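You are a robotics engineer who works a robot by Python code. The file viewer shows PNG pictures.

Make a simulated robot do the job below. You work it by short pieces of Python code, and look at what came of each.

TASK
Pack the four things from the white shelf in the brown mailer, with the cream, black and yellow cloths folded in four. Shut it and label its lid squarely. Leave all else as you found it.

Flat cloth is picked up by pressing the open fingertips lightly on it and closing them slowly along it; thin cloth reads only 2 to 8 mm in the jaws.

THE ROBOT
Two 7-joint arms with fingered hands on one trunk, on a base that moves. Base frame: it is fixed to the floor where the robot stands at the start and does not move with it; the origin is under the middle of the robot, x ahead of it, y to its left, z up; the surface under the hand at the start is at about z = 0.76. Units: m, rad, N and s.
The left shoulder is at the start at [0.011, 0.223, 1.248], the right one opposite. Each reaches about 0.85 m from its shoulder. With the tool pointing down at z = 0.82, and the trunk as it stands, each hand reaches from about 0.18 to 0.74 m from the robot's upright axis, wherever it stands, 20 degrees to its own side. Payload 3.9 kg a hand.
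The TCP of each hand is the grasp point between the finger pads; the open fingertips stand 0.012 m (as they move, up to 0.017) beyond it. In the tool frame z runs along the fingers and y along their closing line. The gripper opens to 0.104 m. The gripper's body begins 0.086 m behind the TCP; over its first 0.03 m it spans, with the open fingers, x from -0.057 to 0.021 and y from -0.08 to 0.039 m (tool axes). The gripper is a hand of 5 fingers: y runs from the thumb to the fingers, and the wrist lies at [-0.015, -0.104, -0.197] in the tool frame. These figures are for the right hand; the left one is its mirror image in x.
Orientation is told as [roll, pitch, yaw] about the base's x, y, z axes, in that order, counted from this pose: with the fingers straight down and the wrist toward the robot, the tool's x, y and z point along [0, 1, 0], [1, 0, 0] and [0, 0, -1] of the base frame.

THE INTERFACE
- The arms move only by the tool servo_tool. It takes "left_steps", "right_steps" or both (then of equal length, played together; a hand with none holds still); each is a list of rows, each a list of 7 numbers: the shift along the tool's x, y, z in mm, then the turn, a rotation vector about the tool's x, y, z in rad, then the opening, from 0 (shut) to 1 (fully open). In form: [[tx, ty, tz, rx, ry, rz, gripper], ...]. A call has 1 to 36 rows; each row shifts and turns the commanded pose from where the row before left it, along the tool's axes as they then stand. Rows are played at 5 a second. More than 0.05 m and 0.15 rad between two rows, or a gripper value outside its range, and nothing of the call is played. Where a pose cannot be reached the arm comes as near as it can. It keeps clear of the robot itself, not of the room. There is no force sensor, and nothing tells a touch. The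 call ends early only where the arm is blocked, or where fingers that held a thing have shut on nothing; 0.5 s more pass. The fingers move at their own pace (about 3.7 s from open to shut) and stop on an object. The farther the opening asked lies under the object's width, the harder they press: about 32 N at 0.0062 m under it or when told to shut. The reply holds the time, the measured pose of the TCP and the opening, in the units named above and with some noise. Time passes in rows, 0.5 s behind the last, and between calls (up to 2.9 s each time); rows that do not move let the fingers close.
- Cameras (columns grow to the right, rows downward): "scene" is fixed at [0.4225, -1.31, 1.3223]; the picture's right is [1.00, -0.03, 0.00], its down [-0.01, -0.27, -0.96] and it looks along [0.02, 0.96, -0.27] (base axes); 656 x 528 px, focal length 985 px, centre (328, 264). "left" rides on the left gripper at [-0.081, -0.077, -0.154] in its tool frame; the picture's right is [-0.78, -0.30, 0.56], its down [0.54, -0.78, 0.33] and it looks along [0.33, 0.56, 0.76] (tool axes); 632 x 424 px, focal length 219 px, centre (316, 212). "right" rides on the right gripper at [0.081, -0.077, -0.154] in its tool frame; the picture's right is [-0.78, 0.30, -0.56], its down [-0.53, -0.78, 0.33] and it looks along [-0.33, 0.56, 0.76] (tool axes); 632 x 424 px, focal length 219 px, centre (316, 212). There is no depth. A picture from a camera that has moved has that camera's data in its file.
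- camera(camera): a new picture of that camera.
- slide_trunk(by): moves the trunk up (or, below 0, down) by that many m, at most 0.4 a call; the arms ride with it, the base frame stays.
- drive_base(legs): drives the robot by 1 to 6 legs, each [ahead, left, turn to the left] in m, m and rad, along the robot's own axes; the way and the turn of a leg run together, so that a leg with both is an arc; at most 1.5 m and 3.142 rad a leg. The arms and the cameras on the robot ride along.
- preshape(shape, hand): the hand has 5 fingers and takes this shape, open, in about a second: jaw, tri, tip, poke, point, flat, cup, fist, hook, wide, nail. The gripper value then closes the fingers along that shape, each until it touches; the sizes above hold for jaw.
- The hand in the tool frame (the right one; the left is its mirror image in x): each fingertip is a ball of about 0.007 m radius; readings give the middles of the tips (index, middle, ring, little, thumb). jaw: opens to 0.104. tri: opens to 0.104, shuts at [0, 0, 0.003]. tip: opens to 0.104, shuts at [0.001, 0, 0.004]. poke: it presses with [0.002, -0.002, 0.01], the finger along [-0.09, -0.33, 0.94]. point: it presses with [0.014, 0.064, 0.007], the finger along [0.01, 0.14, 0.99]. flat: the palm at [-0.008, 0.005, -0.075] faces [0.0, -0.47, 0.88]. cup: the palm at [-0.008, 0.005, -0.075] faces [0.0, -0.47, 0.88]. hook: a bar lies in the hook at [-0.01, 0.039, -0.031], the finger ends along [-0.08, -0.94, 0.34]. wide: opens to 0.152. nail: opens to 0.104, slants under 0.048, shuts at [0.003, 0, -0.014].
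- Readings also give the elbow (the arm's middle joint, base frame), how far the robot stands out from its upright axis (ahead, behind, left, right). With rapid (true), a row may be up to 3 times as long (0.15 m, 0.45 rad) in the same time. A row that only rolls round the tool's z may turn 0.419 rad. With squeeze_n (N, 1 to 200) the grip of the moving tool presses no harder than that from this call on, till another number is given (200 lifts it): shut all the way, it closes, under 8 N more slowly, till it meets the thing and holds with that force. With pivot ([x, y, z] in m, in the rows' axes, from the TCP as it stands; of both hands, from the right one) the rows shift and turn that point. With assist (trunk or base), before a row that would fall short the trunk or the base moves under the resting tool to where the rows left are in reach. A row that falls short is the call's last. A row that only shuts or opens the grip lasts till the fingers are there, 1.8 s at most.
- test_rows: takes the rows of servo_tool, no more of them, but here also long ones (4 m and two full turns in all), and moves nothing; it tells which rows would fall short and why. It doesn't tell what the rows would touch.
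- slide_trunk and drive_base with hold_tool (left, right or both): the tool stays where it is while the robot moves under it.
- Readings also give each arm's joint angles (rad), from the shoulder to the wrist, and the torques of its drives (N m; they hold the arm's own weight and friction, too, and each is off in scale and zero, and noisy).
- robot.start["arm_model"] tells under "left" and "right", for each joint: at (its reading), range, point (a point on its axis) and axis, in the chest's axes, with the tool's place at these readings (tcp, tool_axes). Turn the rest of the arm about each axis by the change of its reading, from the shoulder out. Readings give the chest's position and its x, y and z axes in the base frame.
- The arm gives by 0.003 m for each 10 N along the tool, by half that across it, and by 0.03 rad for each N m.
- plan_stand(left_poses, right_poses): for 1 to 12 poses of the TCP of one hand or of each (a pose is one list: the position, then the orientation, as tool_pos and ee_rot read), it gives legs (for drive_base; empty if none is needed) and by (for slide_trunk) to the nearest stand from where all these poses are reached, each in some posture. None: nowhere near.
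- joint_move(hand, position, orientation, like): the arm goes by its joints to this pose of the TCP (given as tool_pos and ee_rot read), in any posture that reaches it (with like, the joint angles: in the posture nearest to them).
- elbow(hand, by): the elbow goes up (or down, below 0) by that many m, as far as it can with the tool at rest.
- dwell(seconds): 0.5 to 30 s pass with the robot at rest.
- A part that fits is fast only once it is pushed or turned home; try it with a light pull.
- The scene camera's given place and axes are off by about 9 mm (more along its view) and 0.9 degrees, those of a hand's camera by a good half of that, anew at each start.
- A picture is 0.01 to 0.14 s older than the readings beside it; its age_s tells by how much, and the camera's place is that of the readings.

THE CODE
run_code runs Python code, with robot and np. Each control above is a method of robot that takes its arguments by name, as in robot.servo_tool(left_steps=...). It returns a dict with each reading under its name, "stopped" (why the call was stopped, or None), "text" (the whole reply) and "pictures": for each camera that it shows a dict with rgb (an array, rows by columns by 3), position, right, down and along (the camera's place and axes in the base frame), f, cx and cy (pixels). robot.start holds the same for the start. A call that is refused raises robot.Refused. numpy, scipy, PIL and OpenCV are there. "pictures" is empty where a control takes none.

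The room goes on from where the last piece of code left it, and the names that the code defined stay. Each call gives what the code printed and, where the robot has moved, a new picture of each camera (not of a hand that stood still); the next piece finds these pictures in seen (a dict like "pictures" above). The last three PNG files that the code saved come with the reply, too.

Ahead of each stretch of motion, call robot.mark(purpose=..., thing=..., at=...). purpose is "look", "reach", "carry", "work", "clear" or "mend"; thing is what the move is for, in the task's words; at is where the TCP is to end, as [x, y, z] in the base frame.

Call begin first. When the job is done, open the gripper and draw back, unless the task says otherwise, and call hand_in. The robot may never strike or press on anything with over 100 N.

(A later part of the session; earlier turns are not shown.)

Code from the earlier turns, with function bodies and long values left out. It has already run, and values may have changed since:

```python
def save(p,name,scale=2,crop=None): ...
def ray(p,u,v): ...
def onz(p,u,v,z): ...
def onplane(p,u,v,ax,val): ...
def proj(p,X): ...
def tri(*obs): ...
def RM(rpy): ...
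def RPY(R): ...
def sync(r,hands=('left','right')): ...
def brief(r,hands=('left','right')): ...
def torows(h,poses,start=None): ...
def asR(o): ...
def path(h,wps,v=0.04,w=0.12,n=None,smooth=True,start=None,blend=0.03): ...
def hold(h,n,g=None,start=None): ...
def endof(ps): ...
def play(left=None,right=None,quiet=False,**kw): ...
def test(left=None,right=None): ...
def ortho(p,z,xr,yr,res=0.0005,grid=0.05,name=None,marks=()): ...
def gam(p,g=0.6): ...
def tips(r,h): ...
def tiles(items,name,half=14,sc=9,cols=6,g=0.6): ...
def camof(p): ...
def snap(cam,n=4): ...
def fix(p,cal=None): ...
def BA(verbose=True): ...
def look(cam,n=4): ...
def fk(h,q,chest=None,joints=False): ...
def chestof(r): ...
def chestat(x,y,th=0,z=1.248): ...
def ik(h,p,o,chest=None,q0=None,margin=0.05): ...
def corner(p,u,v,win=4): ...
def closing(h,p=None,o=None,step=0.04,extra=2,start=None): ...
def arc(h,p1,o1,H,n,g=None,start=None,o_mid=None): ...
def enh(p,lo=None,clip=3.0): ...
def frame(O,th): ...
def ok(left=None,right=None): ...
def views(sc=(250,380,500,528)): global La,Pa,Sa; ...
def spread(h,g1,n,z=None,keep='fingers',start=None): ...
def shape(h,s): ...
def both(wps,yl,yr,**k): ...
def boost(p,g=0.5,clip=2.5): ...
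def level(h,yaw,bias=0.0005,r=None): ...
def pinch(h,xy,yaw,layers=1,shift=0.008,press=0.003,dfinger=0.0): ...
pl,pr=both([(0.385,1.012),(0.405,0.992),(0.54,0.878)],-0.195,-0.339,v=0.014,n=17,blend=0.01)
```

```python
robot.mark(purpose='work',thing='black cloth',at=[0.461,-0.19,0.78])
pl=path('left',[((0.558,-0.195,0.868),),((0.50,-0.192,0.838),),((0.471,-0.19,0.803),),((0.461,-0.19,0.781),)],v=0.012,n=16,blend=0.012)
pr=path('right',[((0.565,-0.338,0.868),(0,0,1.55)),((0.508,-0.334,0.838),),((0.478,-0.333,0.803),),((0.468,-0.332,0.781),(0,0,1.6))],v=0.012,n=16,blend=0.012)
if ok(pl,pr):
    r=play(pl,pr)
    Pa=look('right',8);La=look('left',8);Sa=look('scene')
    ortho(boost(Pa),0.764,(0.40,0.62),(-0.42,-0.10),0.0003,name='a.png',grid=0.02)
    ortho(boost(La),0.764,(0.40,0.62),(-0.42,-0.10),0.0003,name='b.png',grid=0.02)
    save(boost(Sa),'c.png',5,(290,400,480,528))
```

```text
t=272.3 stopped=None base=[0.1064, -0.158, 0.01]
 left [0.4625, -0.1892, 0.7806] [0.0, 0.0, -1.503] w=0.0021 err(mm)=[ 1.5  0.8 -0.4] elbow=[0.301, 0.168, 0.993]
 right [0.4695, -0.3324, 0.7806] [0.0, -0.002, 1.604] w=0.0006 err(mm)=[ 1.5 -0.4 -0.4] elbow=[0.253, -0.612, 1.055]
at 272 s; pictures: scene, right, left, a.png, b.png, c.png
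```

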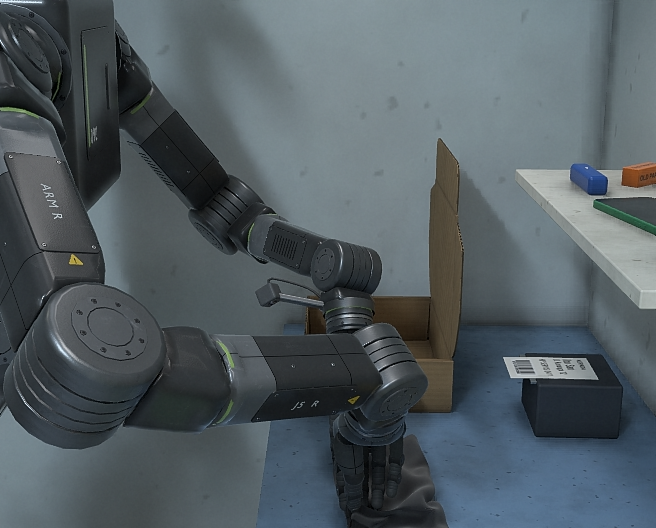

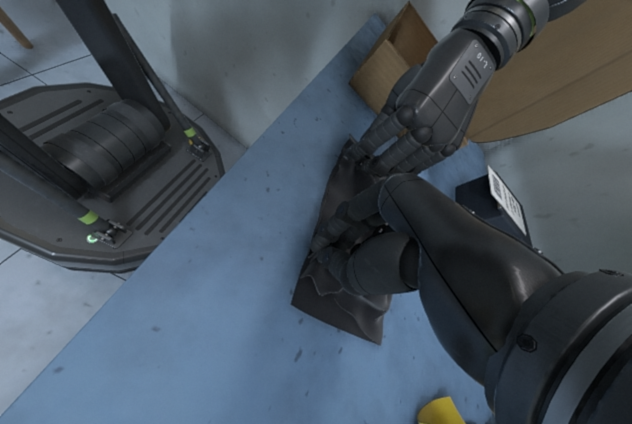

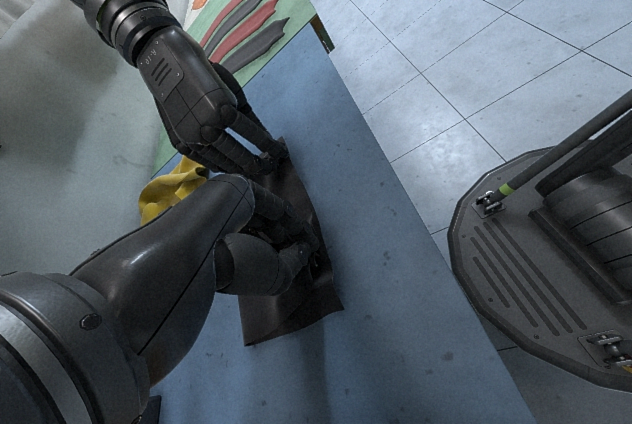

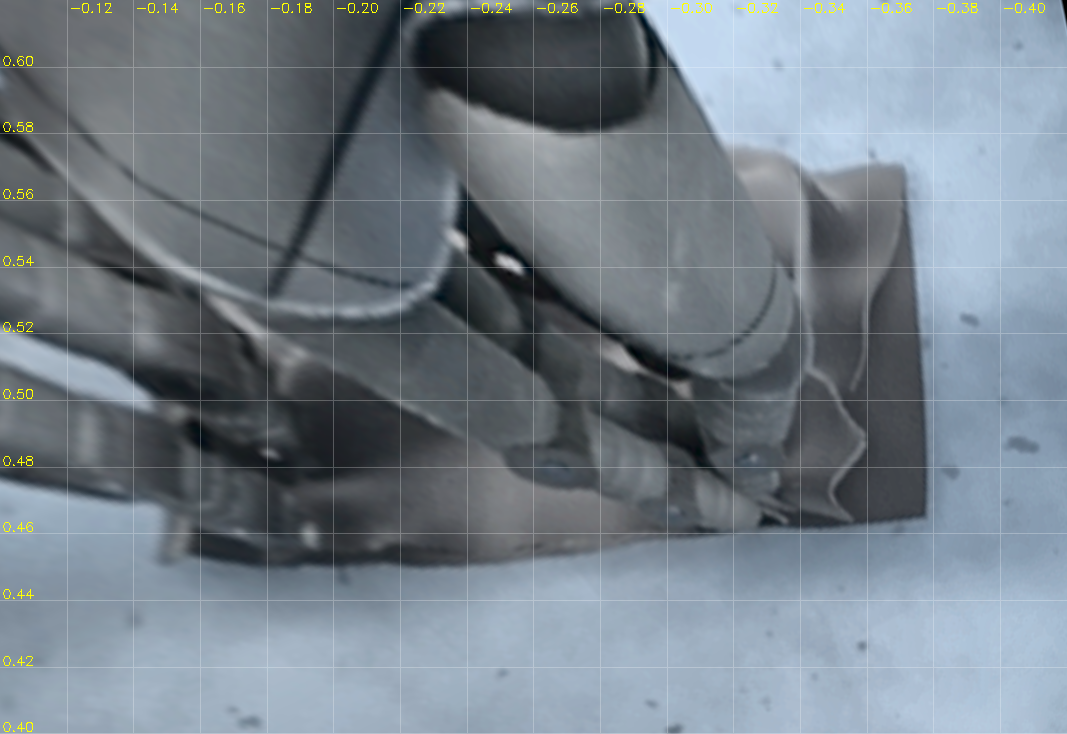

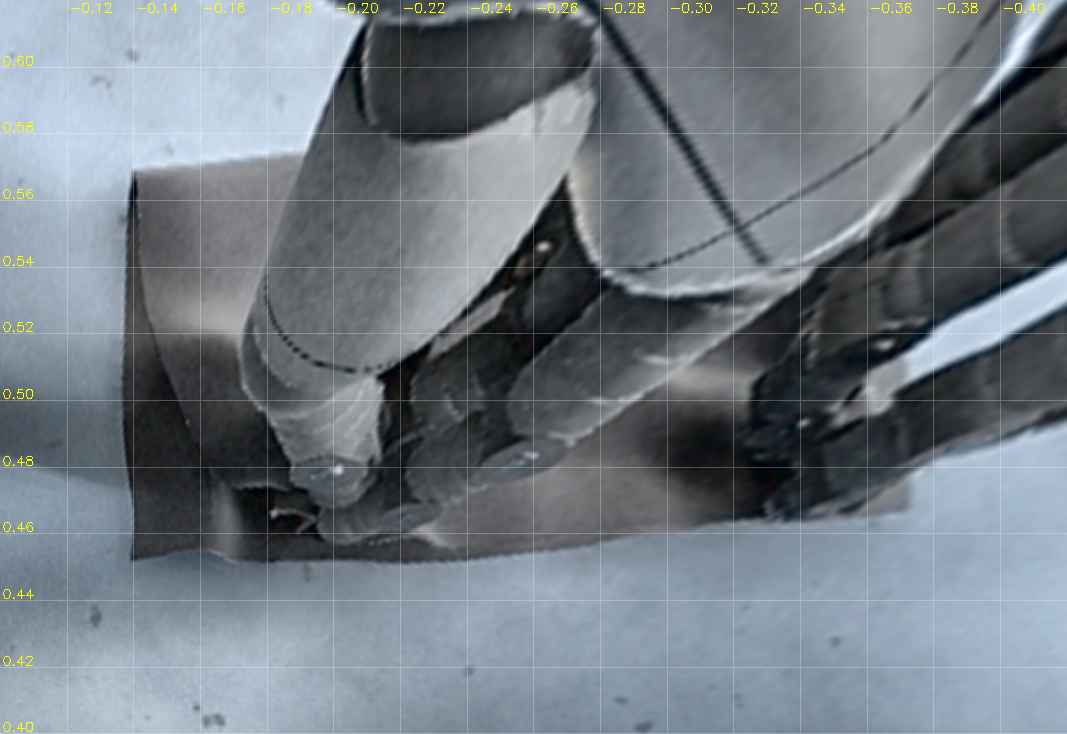

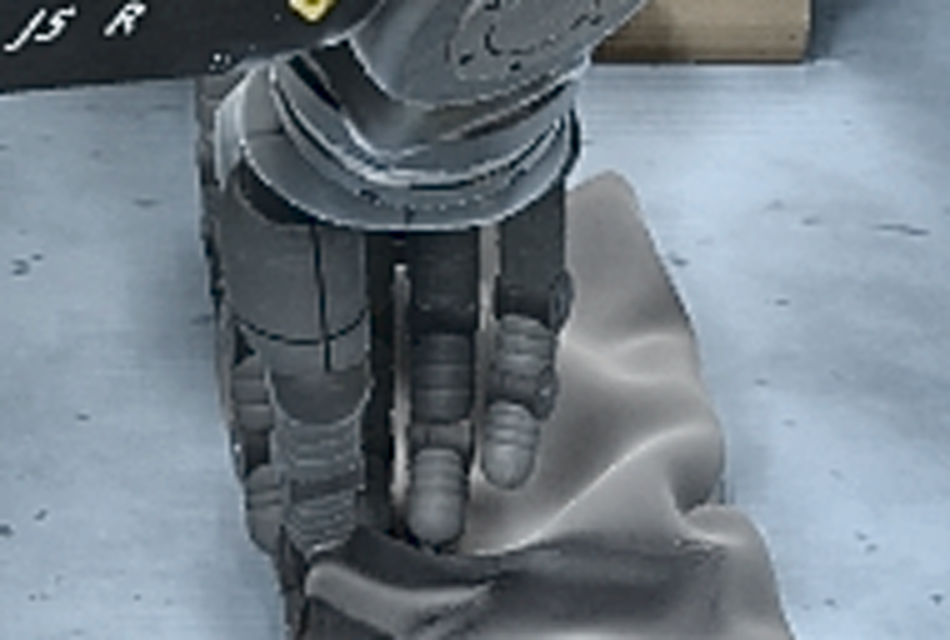

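```python
robot.mark(purpose='clear',thing='black cloth',at=[0.47,-0.17,0.85])
pl=spread('left',0.48,9,0.781); pr=spread('right',0.45,9,0.781)
pl+=hold('left',1,start=endof(pl)); pr+=hold('right',1,start=endof(pr))
pl+=path('left',[(pl[-1][0]+[0,0,0.05],)],start=endof(pl),n=5)
pr+=path('right',[(pr[-1][0]+[0,0,0.05],)],start=endof(pr),n=5)
r=play(pl,pr)
Pa=look('right',8);La=look('left',8);Sa=look('scene')
ortho(boost(Pa),0.764,(0.40,0.62),(-0.42,-0.10),0.0003,name='a.png',grid=0.02)
ortho(boost(La),0.764,(0.40,0.62),(-0.42,-0.10),0.0003,name='b.png',grid=0.02)
save(boost(Sa),'c.png',5,(290,400,480,528))
```

```text
t=275.7 stopped=None base=[0.1064, -0.158, 0.01]
 left [0.4617, -0.1639, 0.8306] [0.002, 0.0, -1.503] w=0.0485 err(mm)=[ 2.5  1.2 -0.4] elbow=[0.305, 0.196, 1.01]
 right [0.4702, -0.3558, 0.831] [0.0, -0.002, 1.602] w=0.0454 err(mm)=[ 1.5 -0.4 -0. ] elbow=[0.248, -0.636, 1.084]
at 276 s; pictures: scene, right, left, a.png, b.png, c.png
```

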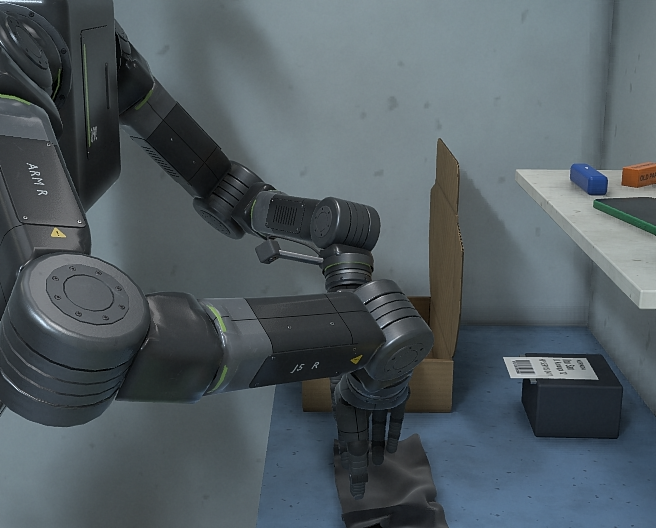

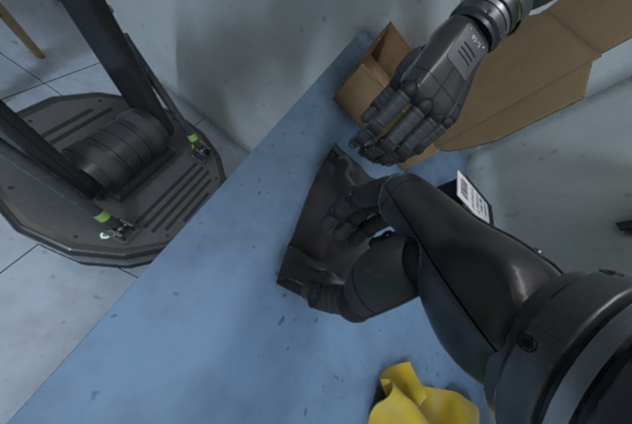

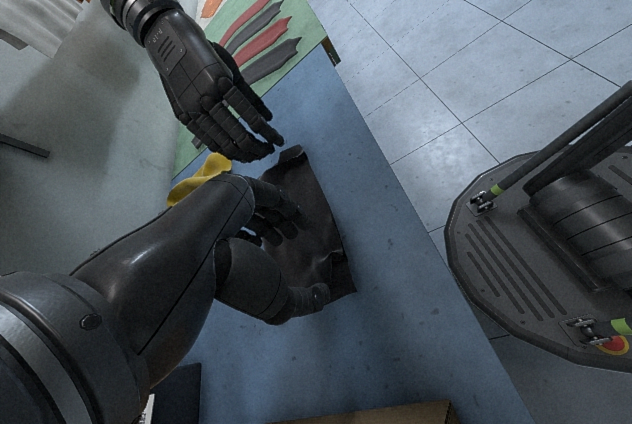

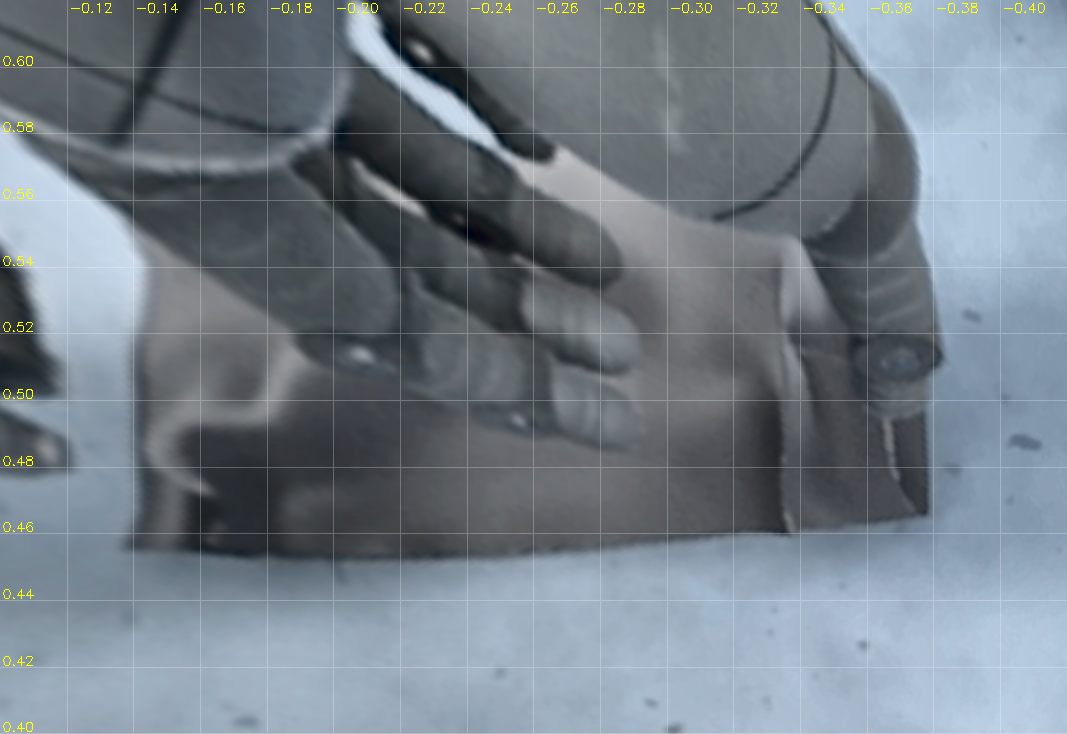

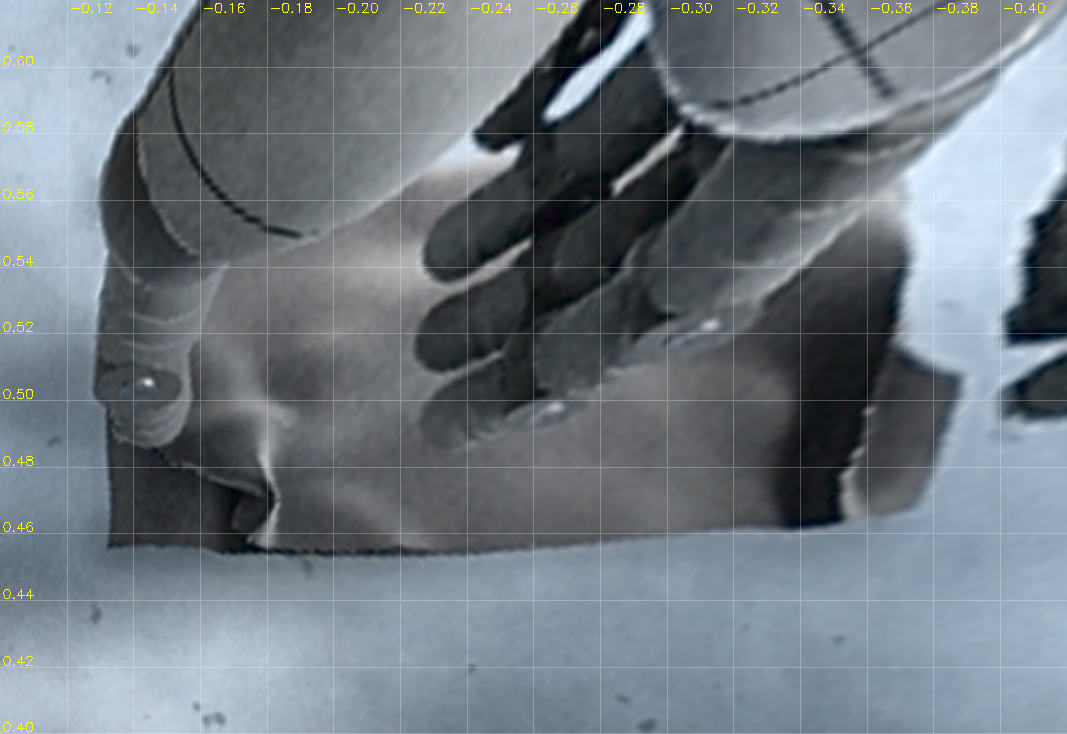

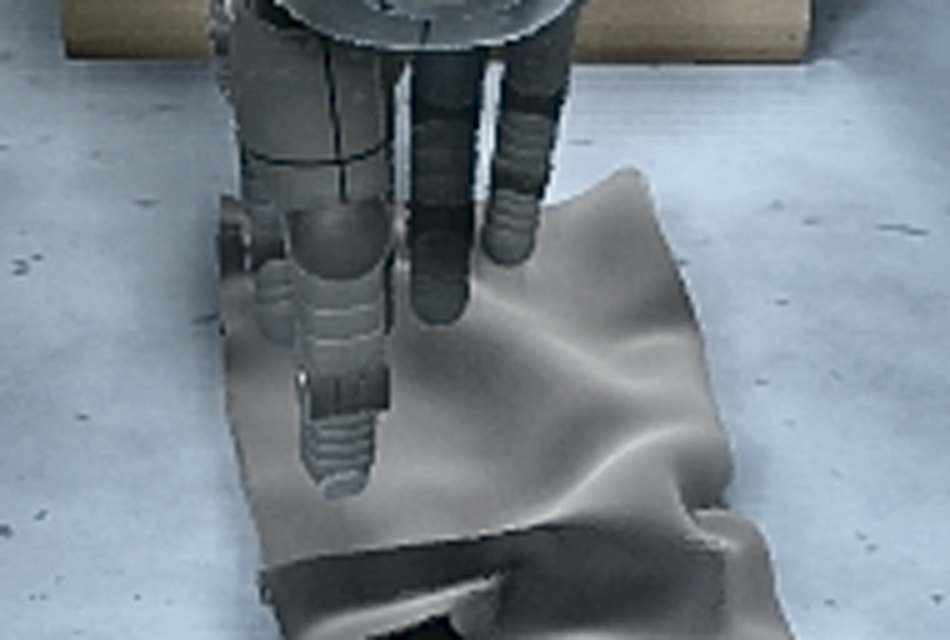

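```python
robot.mark(purpose='reach',thing='black cloth',at=[0.478,-0.255,0.771])
pl=path('left',[((0.474,-0.23,0.825),),((0.477,-0.255,0.788),(0,-0.02,-1.53),0.48)],n=9,blend=0.015)
pr=path('right',[((0.49,-0.43,0.86),),((0.51,-0.47,0.87),(0,0,1.1))],n=9)
if ok(pl,pr):
    r=play(pl,pr); print(r['left_fingertips'])
    Pb=look('right',6)
    ortho(boost(Pb),0.764,(0.40,0.62),(-0.42,-0.10),0.0003,name='a.png',grid=0.02,marks=tips(r,'left'))
    robot.mark(purpose='work',thing='black cloth',at=[0.478,-0.255,0.771])
    r=play(pinch('left',(0.477,-0.255),-1.53,layers=2,shift=0.0)); print(r['left_fingertips'])
    Pa=look('right',6);La=look('left',6)
    save(boost(Pa),'b.png',4,(130,40,380,300));save(boost(La),'c.png',3,(200,100,500,424))
```

```text
t=278.0 stopped=None base=[0.1064, -0.158, 0.01]
 left [0.4784, -0.2544, 0.7877] [0.0, -0.021, -1.532] w=0.0487 err(mm)=[ 1.4  0.6 -0.3] elbow=[0.324, 0.111, 0.995]
 right [0.5119, -0.4702, 0.8705] [0.0, -0.002, 1.103] w=0.0454 err(mm)=[ 1.9 -0.2  0.5] elbow=[0.203, -0.679, 1.137]
[[-0.0055, 0.0322, 0.0039], [0.0116, 0.0313, 0.004], [0.0277, 0.0329, 0.0004], [0.0421, 0.0345, -0.0121], [0.0003, -0.0333, 0.0038]]
left pitch -0.011 z 0.7703
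t=284.6 stopped=None base=[0.1064, -0.158, 0.01]
 left [0.4789, -0.2549, 0.7728] [0.002, -0.016, -1.531] w=0.0046 err(mm)=[1.9 0.1 2.5] elbow=[0.321, 0.106, 0.992]
[[-0.0054, 0.0107, 0.0039], [0.0102, 0.0093, 0.0029], [0.0283, 0.006, 0.0008], [0.0432, 0.0068, -0.0121], [0.0014, -0.0004, -0.0011]]
at 285 s; pictures: scene, right, left, a.png, b.png, c.png
```

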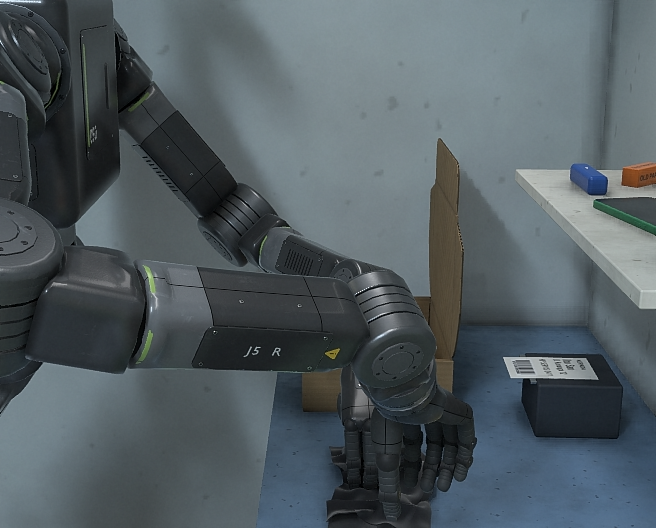

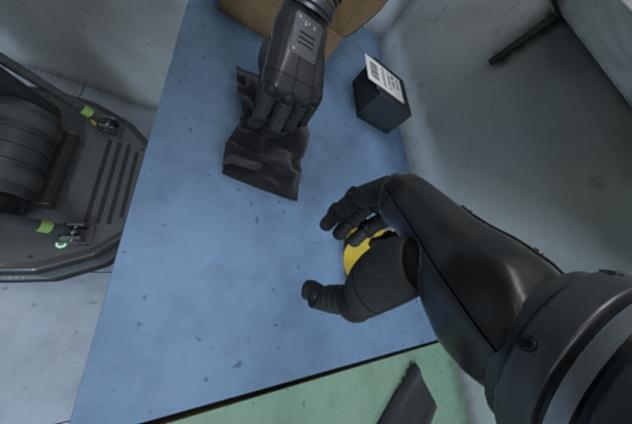

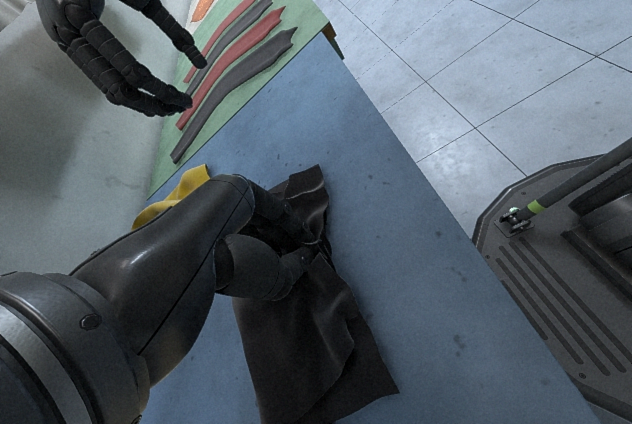

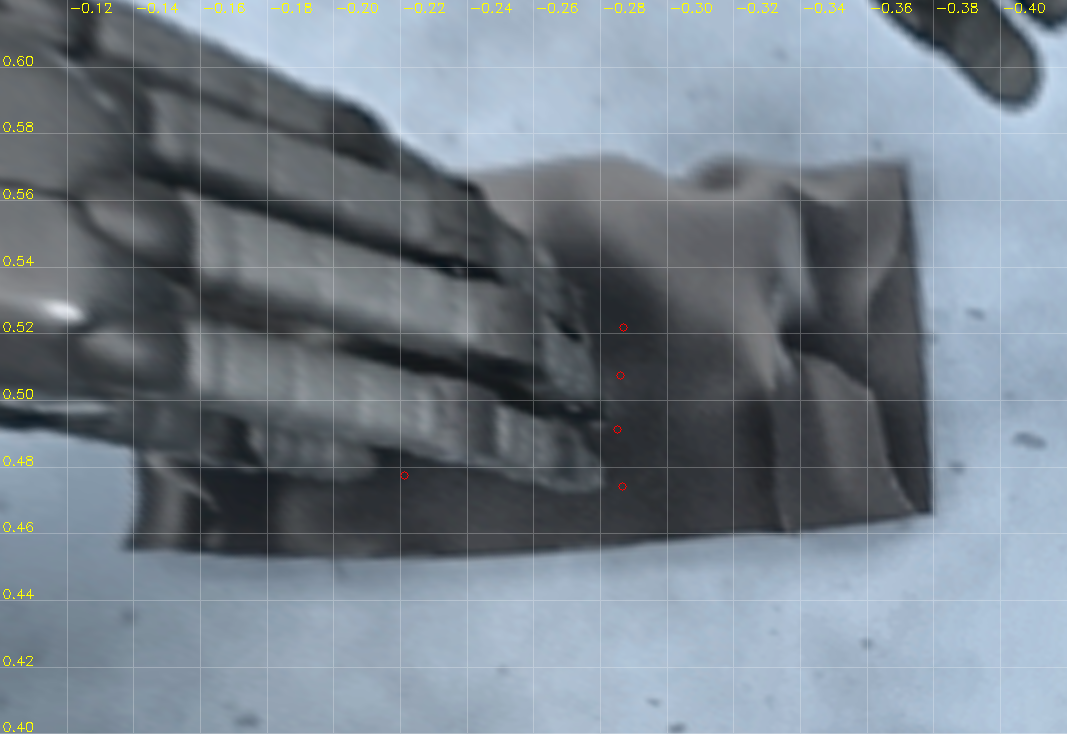

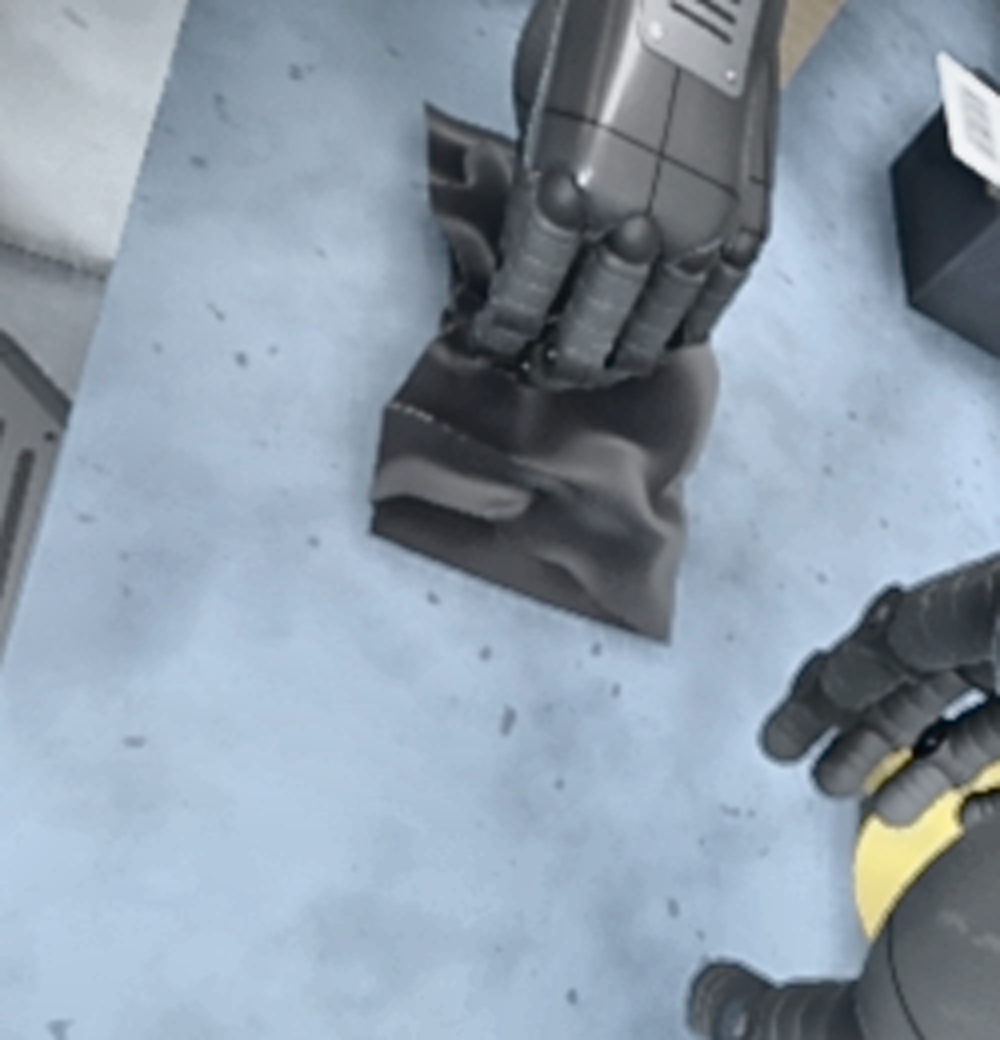

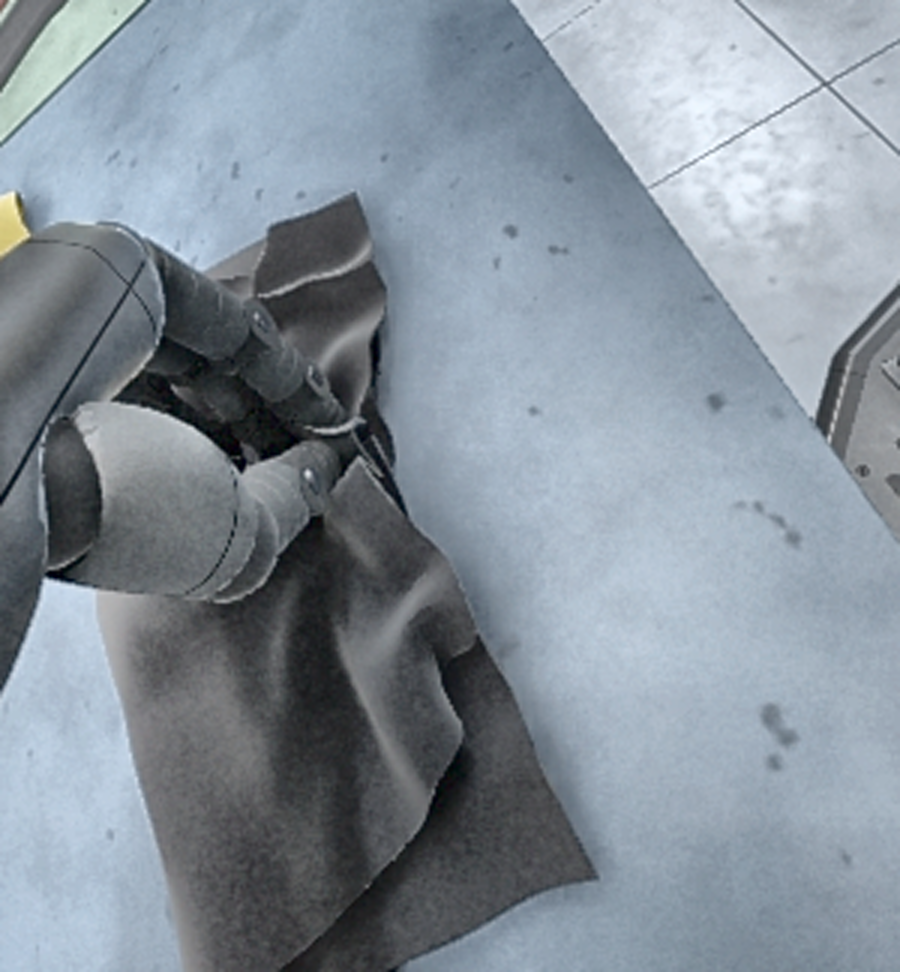

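```python
print('BL',onz(La,399,393,0.761),onz(Pa,236.5,65.5,0.761),'BR',onz(Pa,223,173,0.761),'foldR',onz(Pa,297,200.5,0.763))
La=look('left',10)
ortho(boost(La),0.764,(0.40,0.62),(-0.42,-0.10),0.0003,name='a.png',grid=0.02,marks=tips(r,'left'))
save(boost(La,0.4,4),'b.png',9,(280,200,380,320))
```

```text
BL [ 0.4494 -0.1498  0.761 ] [ 0.4492 -0.1531  0.761 ] BR [ 0.4435 -0.3508  0.761 ] foldR [ 0.5484 -0.37    0.763 ]
at 285 s; pictures: a.png, b.png
```

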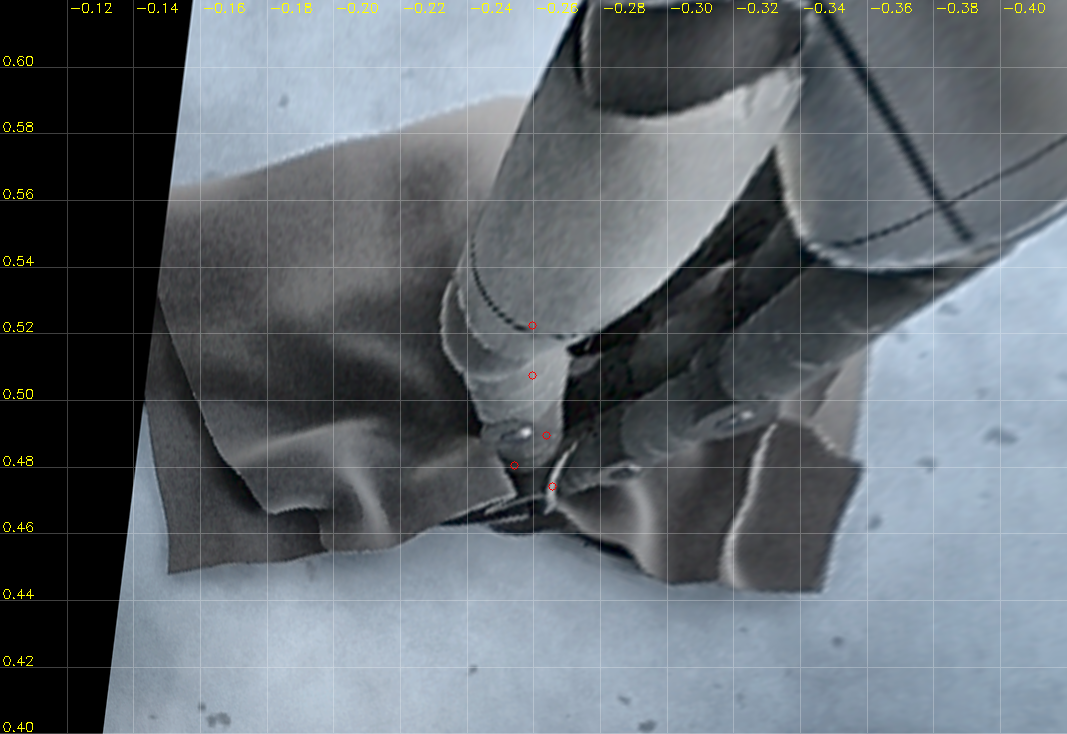

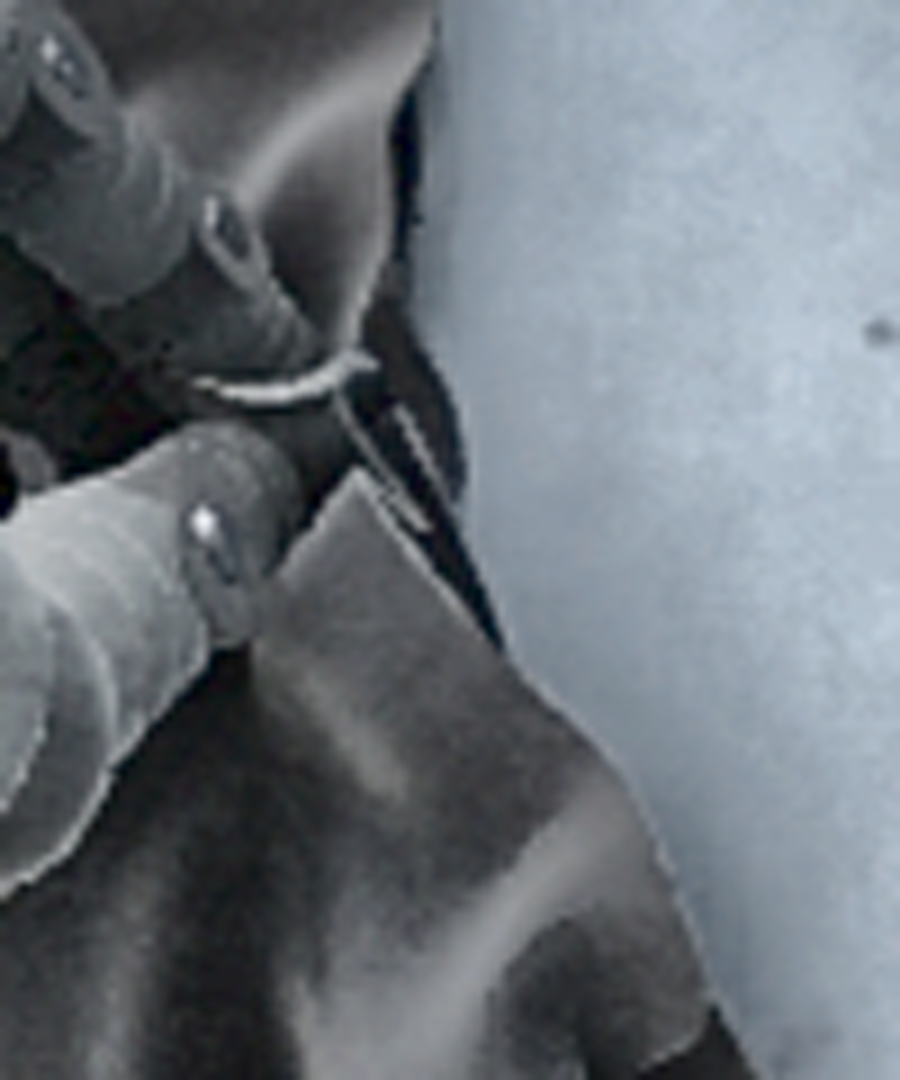

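```python
views((200,300,520,528))
```

```text
at 285 s; pictures: a.png, b.png, c.png
```

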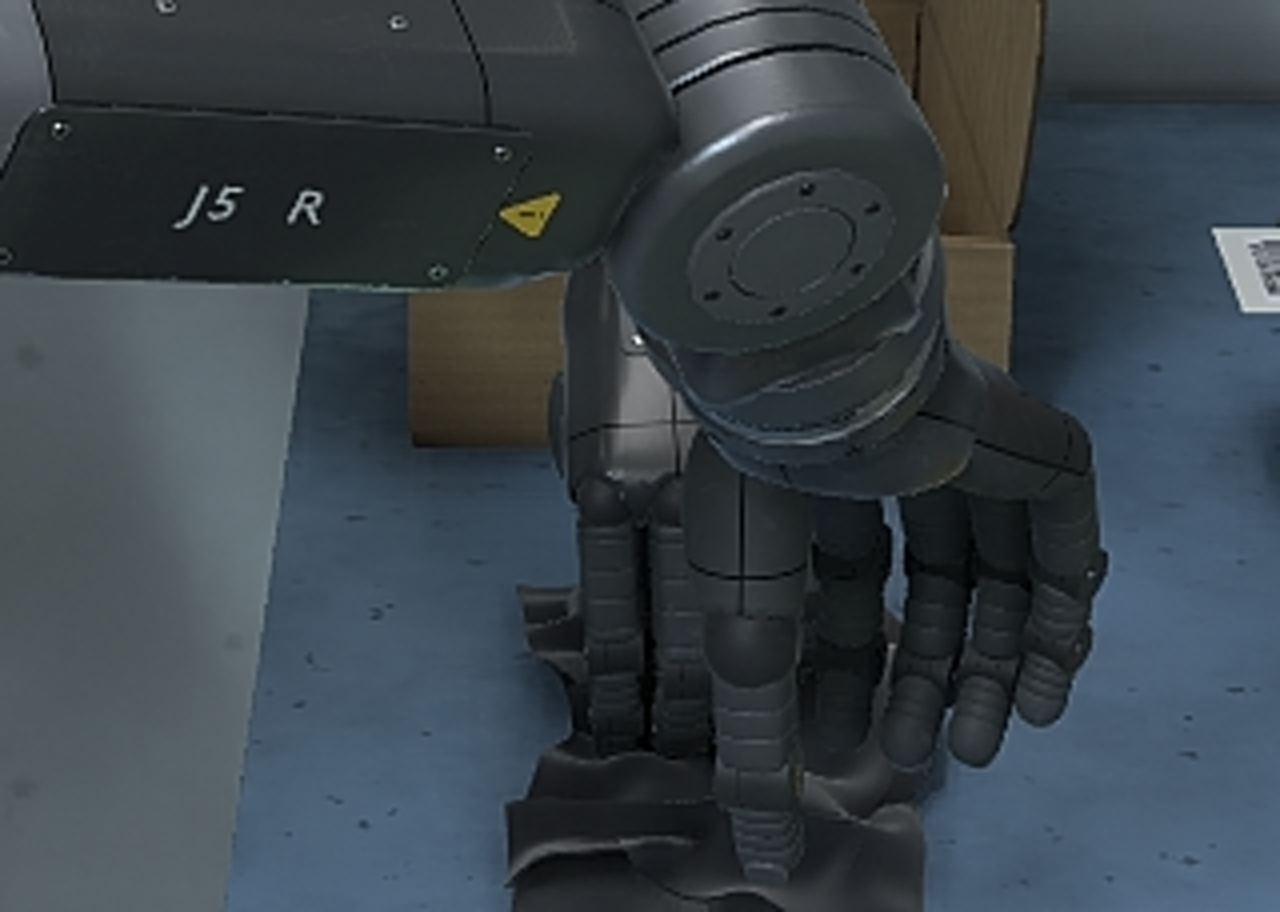

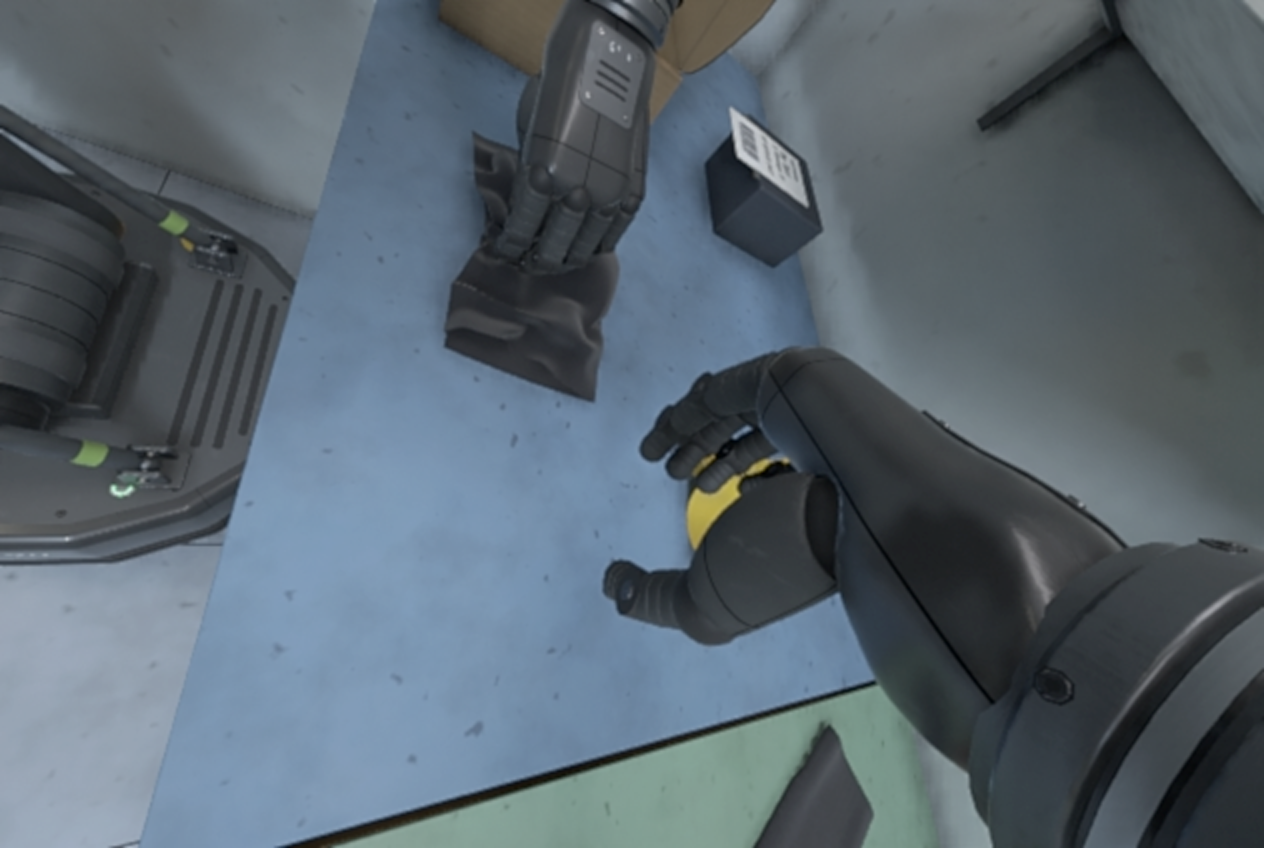

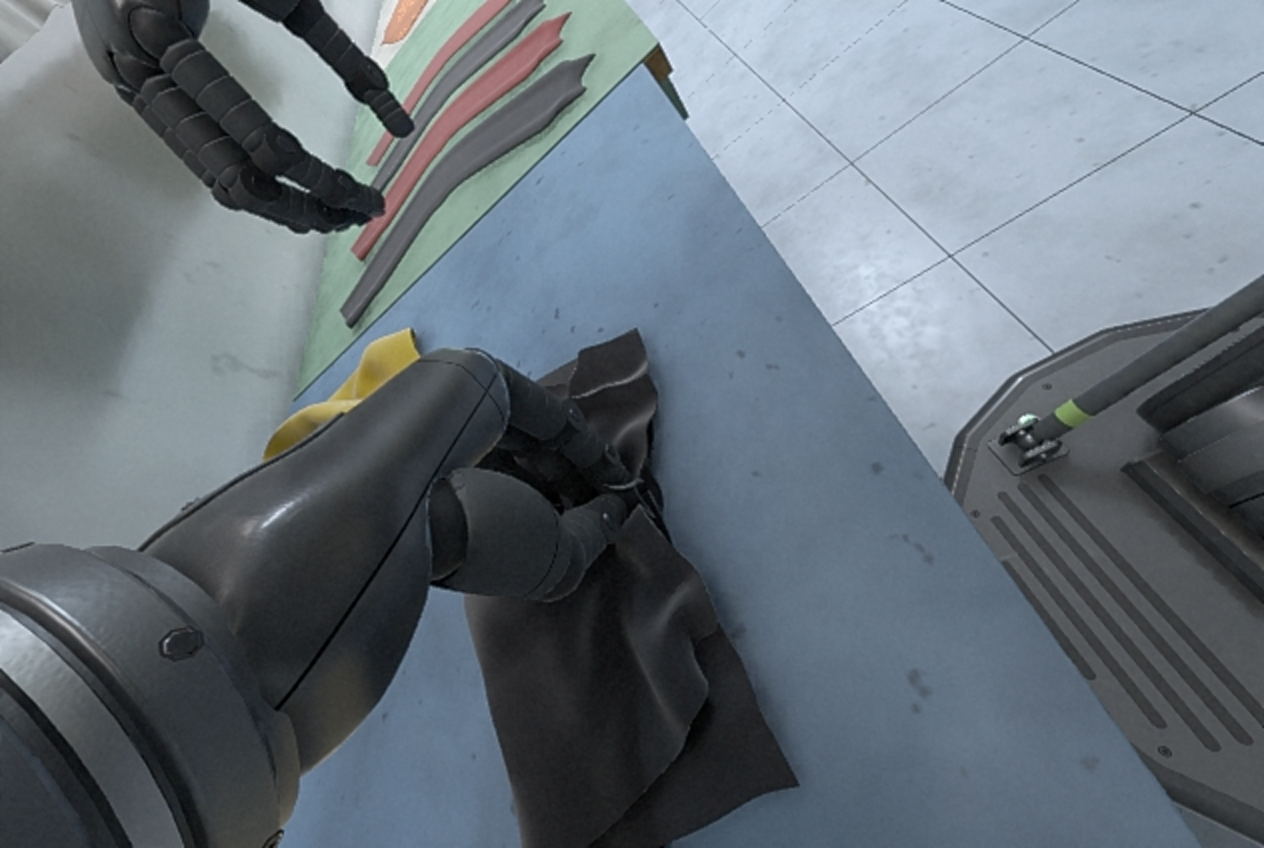

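```python
robot.mark(purpose='work',thing='black cloth: second fold, lift by the middle',at=[0.480,-0.255,0.808])
ps=path('left',[((0.480,-0.255,0.808),)],v=0.008,blend=0)
r=play(left=ps)
views((250,380,500,528))
```

```text
t=286.3 stopped=None base=[0.1064, -0.158, 0.01]
 left [0.482, -0.2543, 0.8074] [0.002, -0.012, -1.531] w=0.0023 err(mm)=[ 2.   0.7 -0.6] elbow=[0.331, 0.112, 1.001]
at 286 s; pictures: scene, left, a.png, b.png, c.png
```

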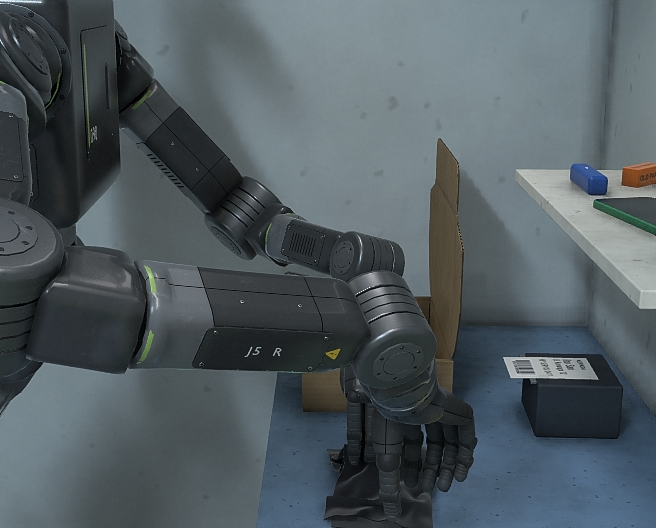

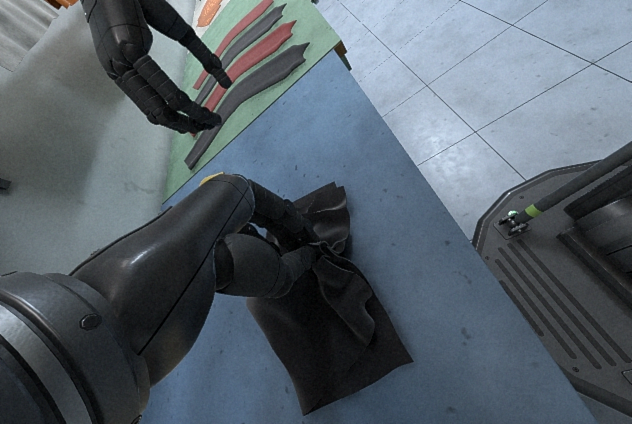

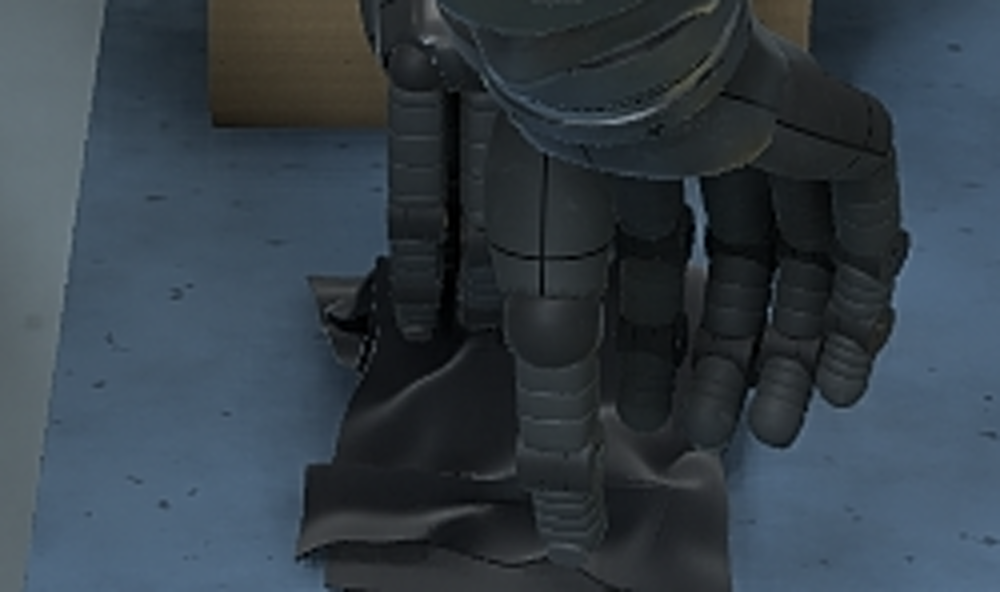

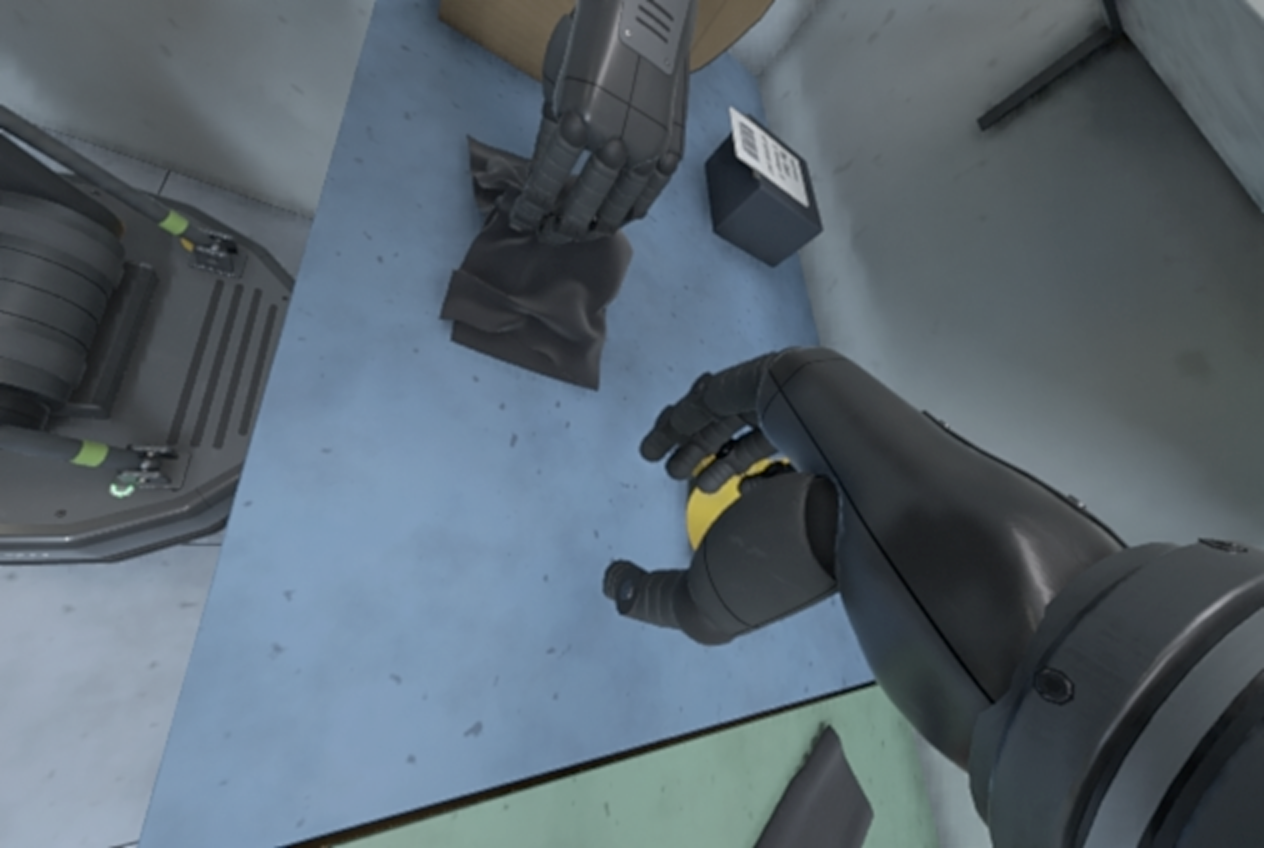

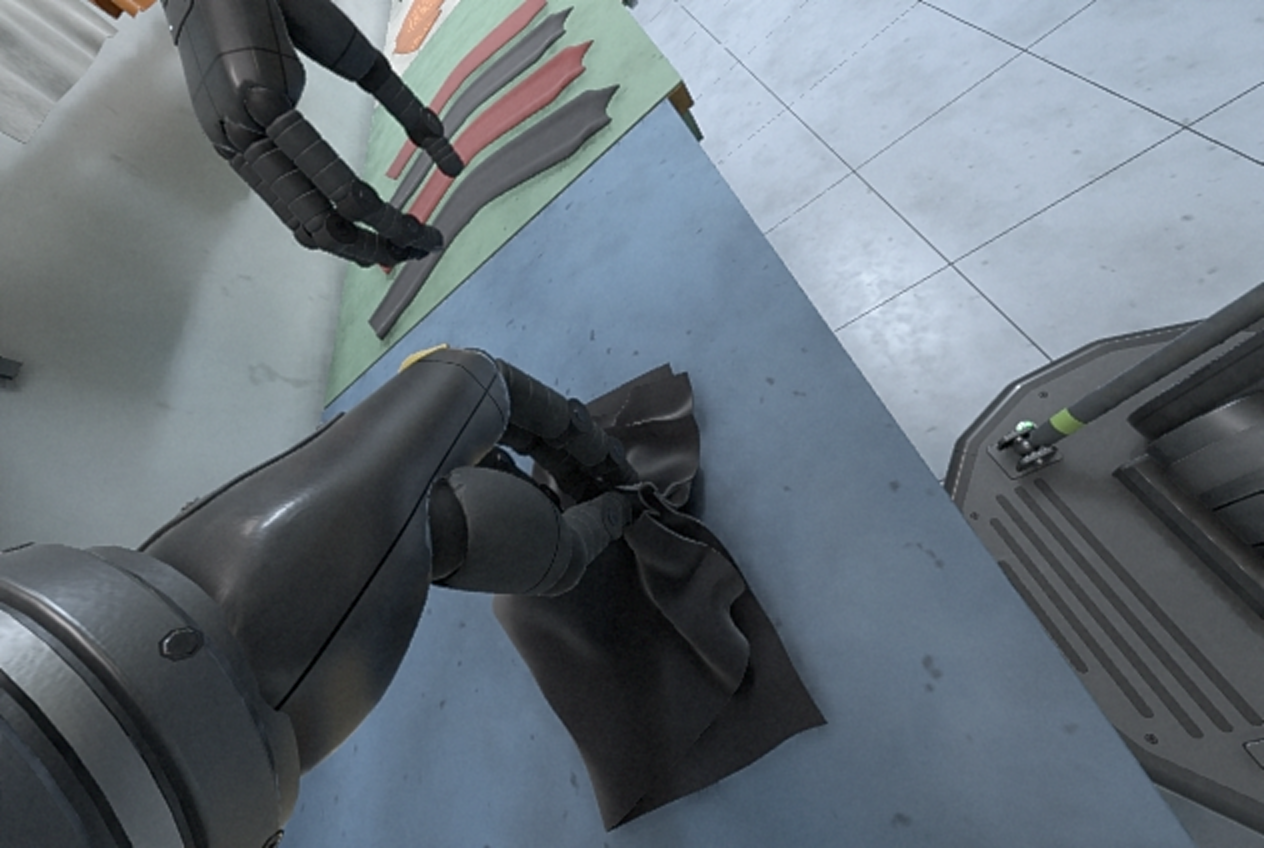

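```python
La=look('left',10);Pa=look('right',10);Sa=look('scene',10)
save(gam(La,0.5),'a.png',7,(280,170,430,390))
save(gam(Pa,0.5),'b.png',8,(210,55,330,205))
save(gam(Sa,0.5),'c.png',10,(315,435,400,528))
for u,v in [(468,137),(451,340),(598,389)]: print(onz(Pa,u/2,v/2,0.762))
for u,v in [(827,723),(608,831),(670,364)]: print(onz(La,u/2,v/2,0.762))
```

```text
[ 0.446  -0.1637  0.762 ]
[ 0.4463 -0.3464  0.762 ]
[ 0.5532 -0.359   0.762 ]
[ 0.4458 -0.1586  0.762 ]
[ 0.5544 -0.1431  0.762 ]
[ 0.4466 -0.3416  0.762 ]
at 286 s; pictures: a.png, b.png, c.png
```

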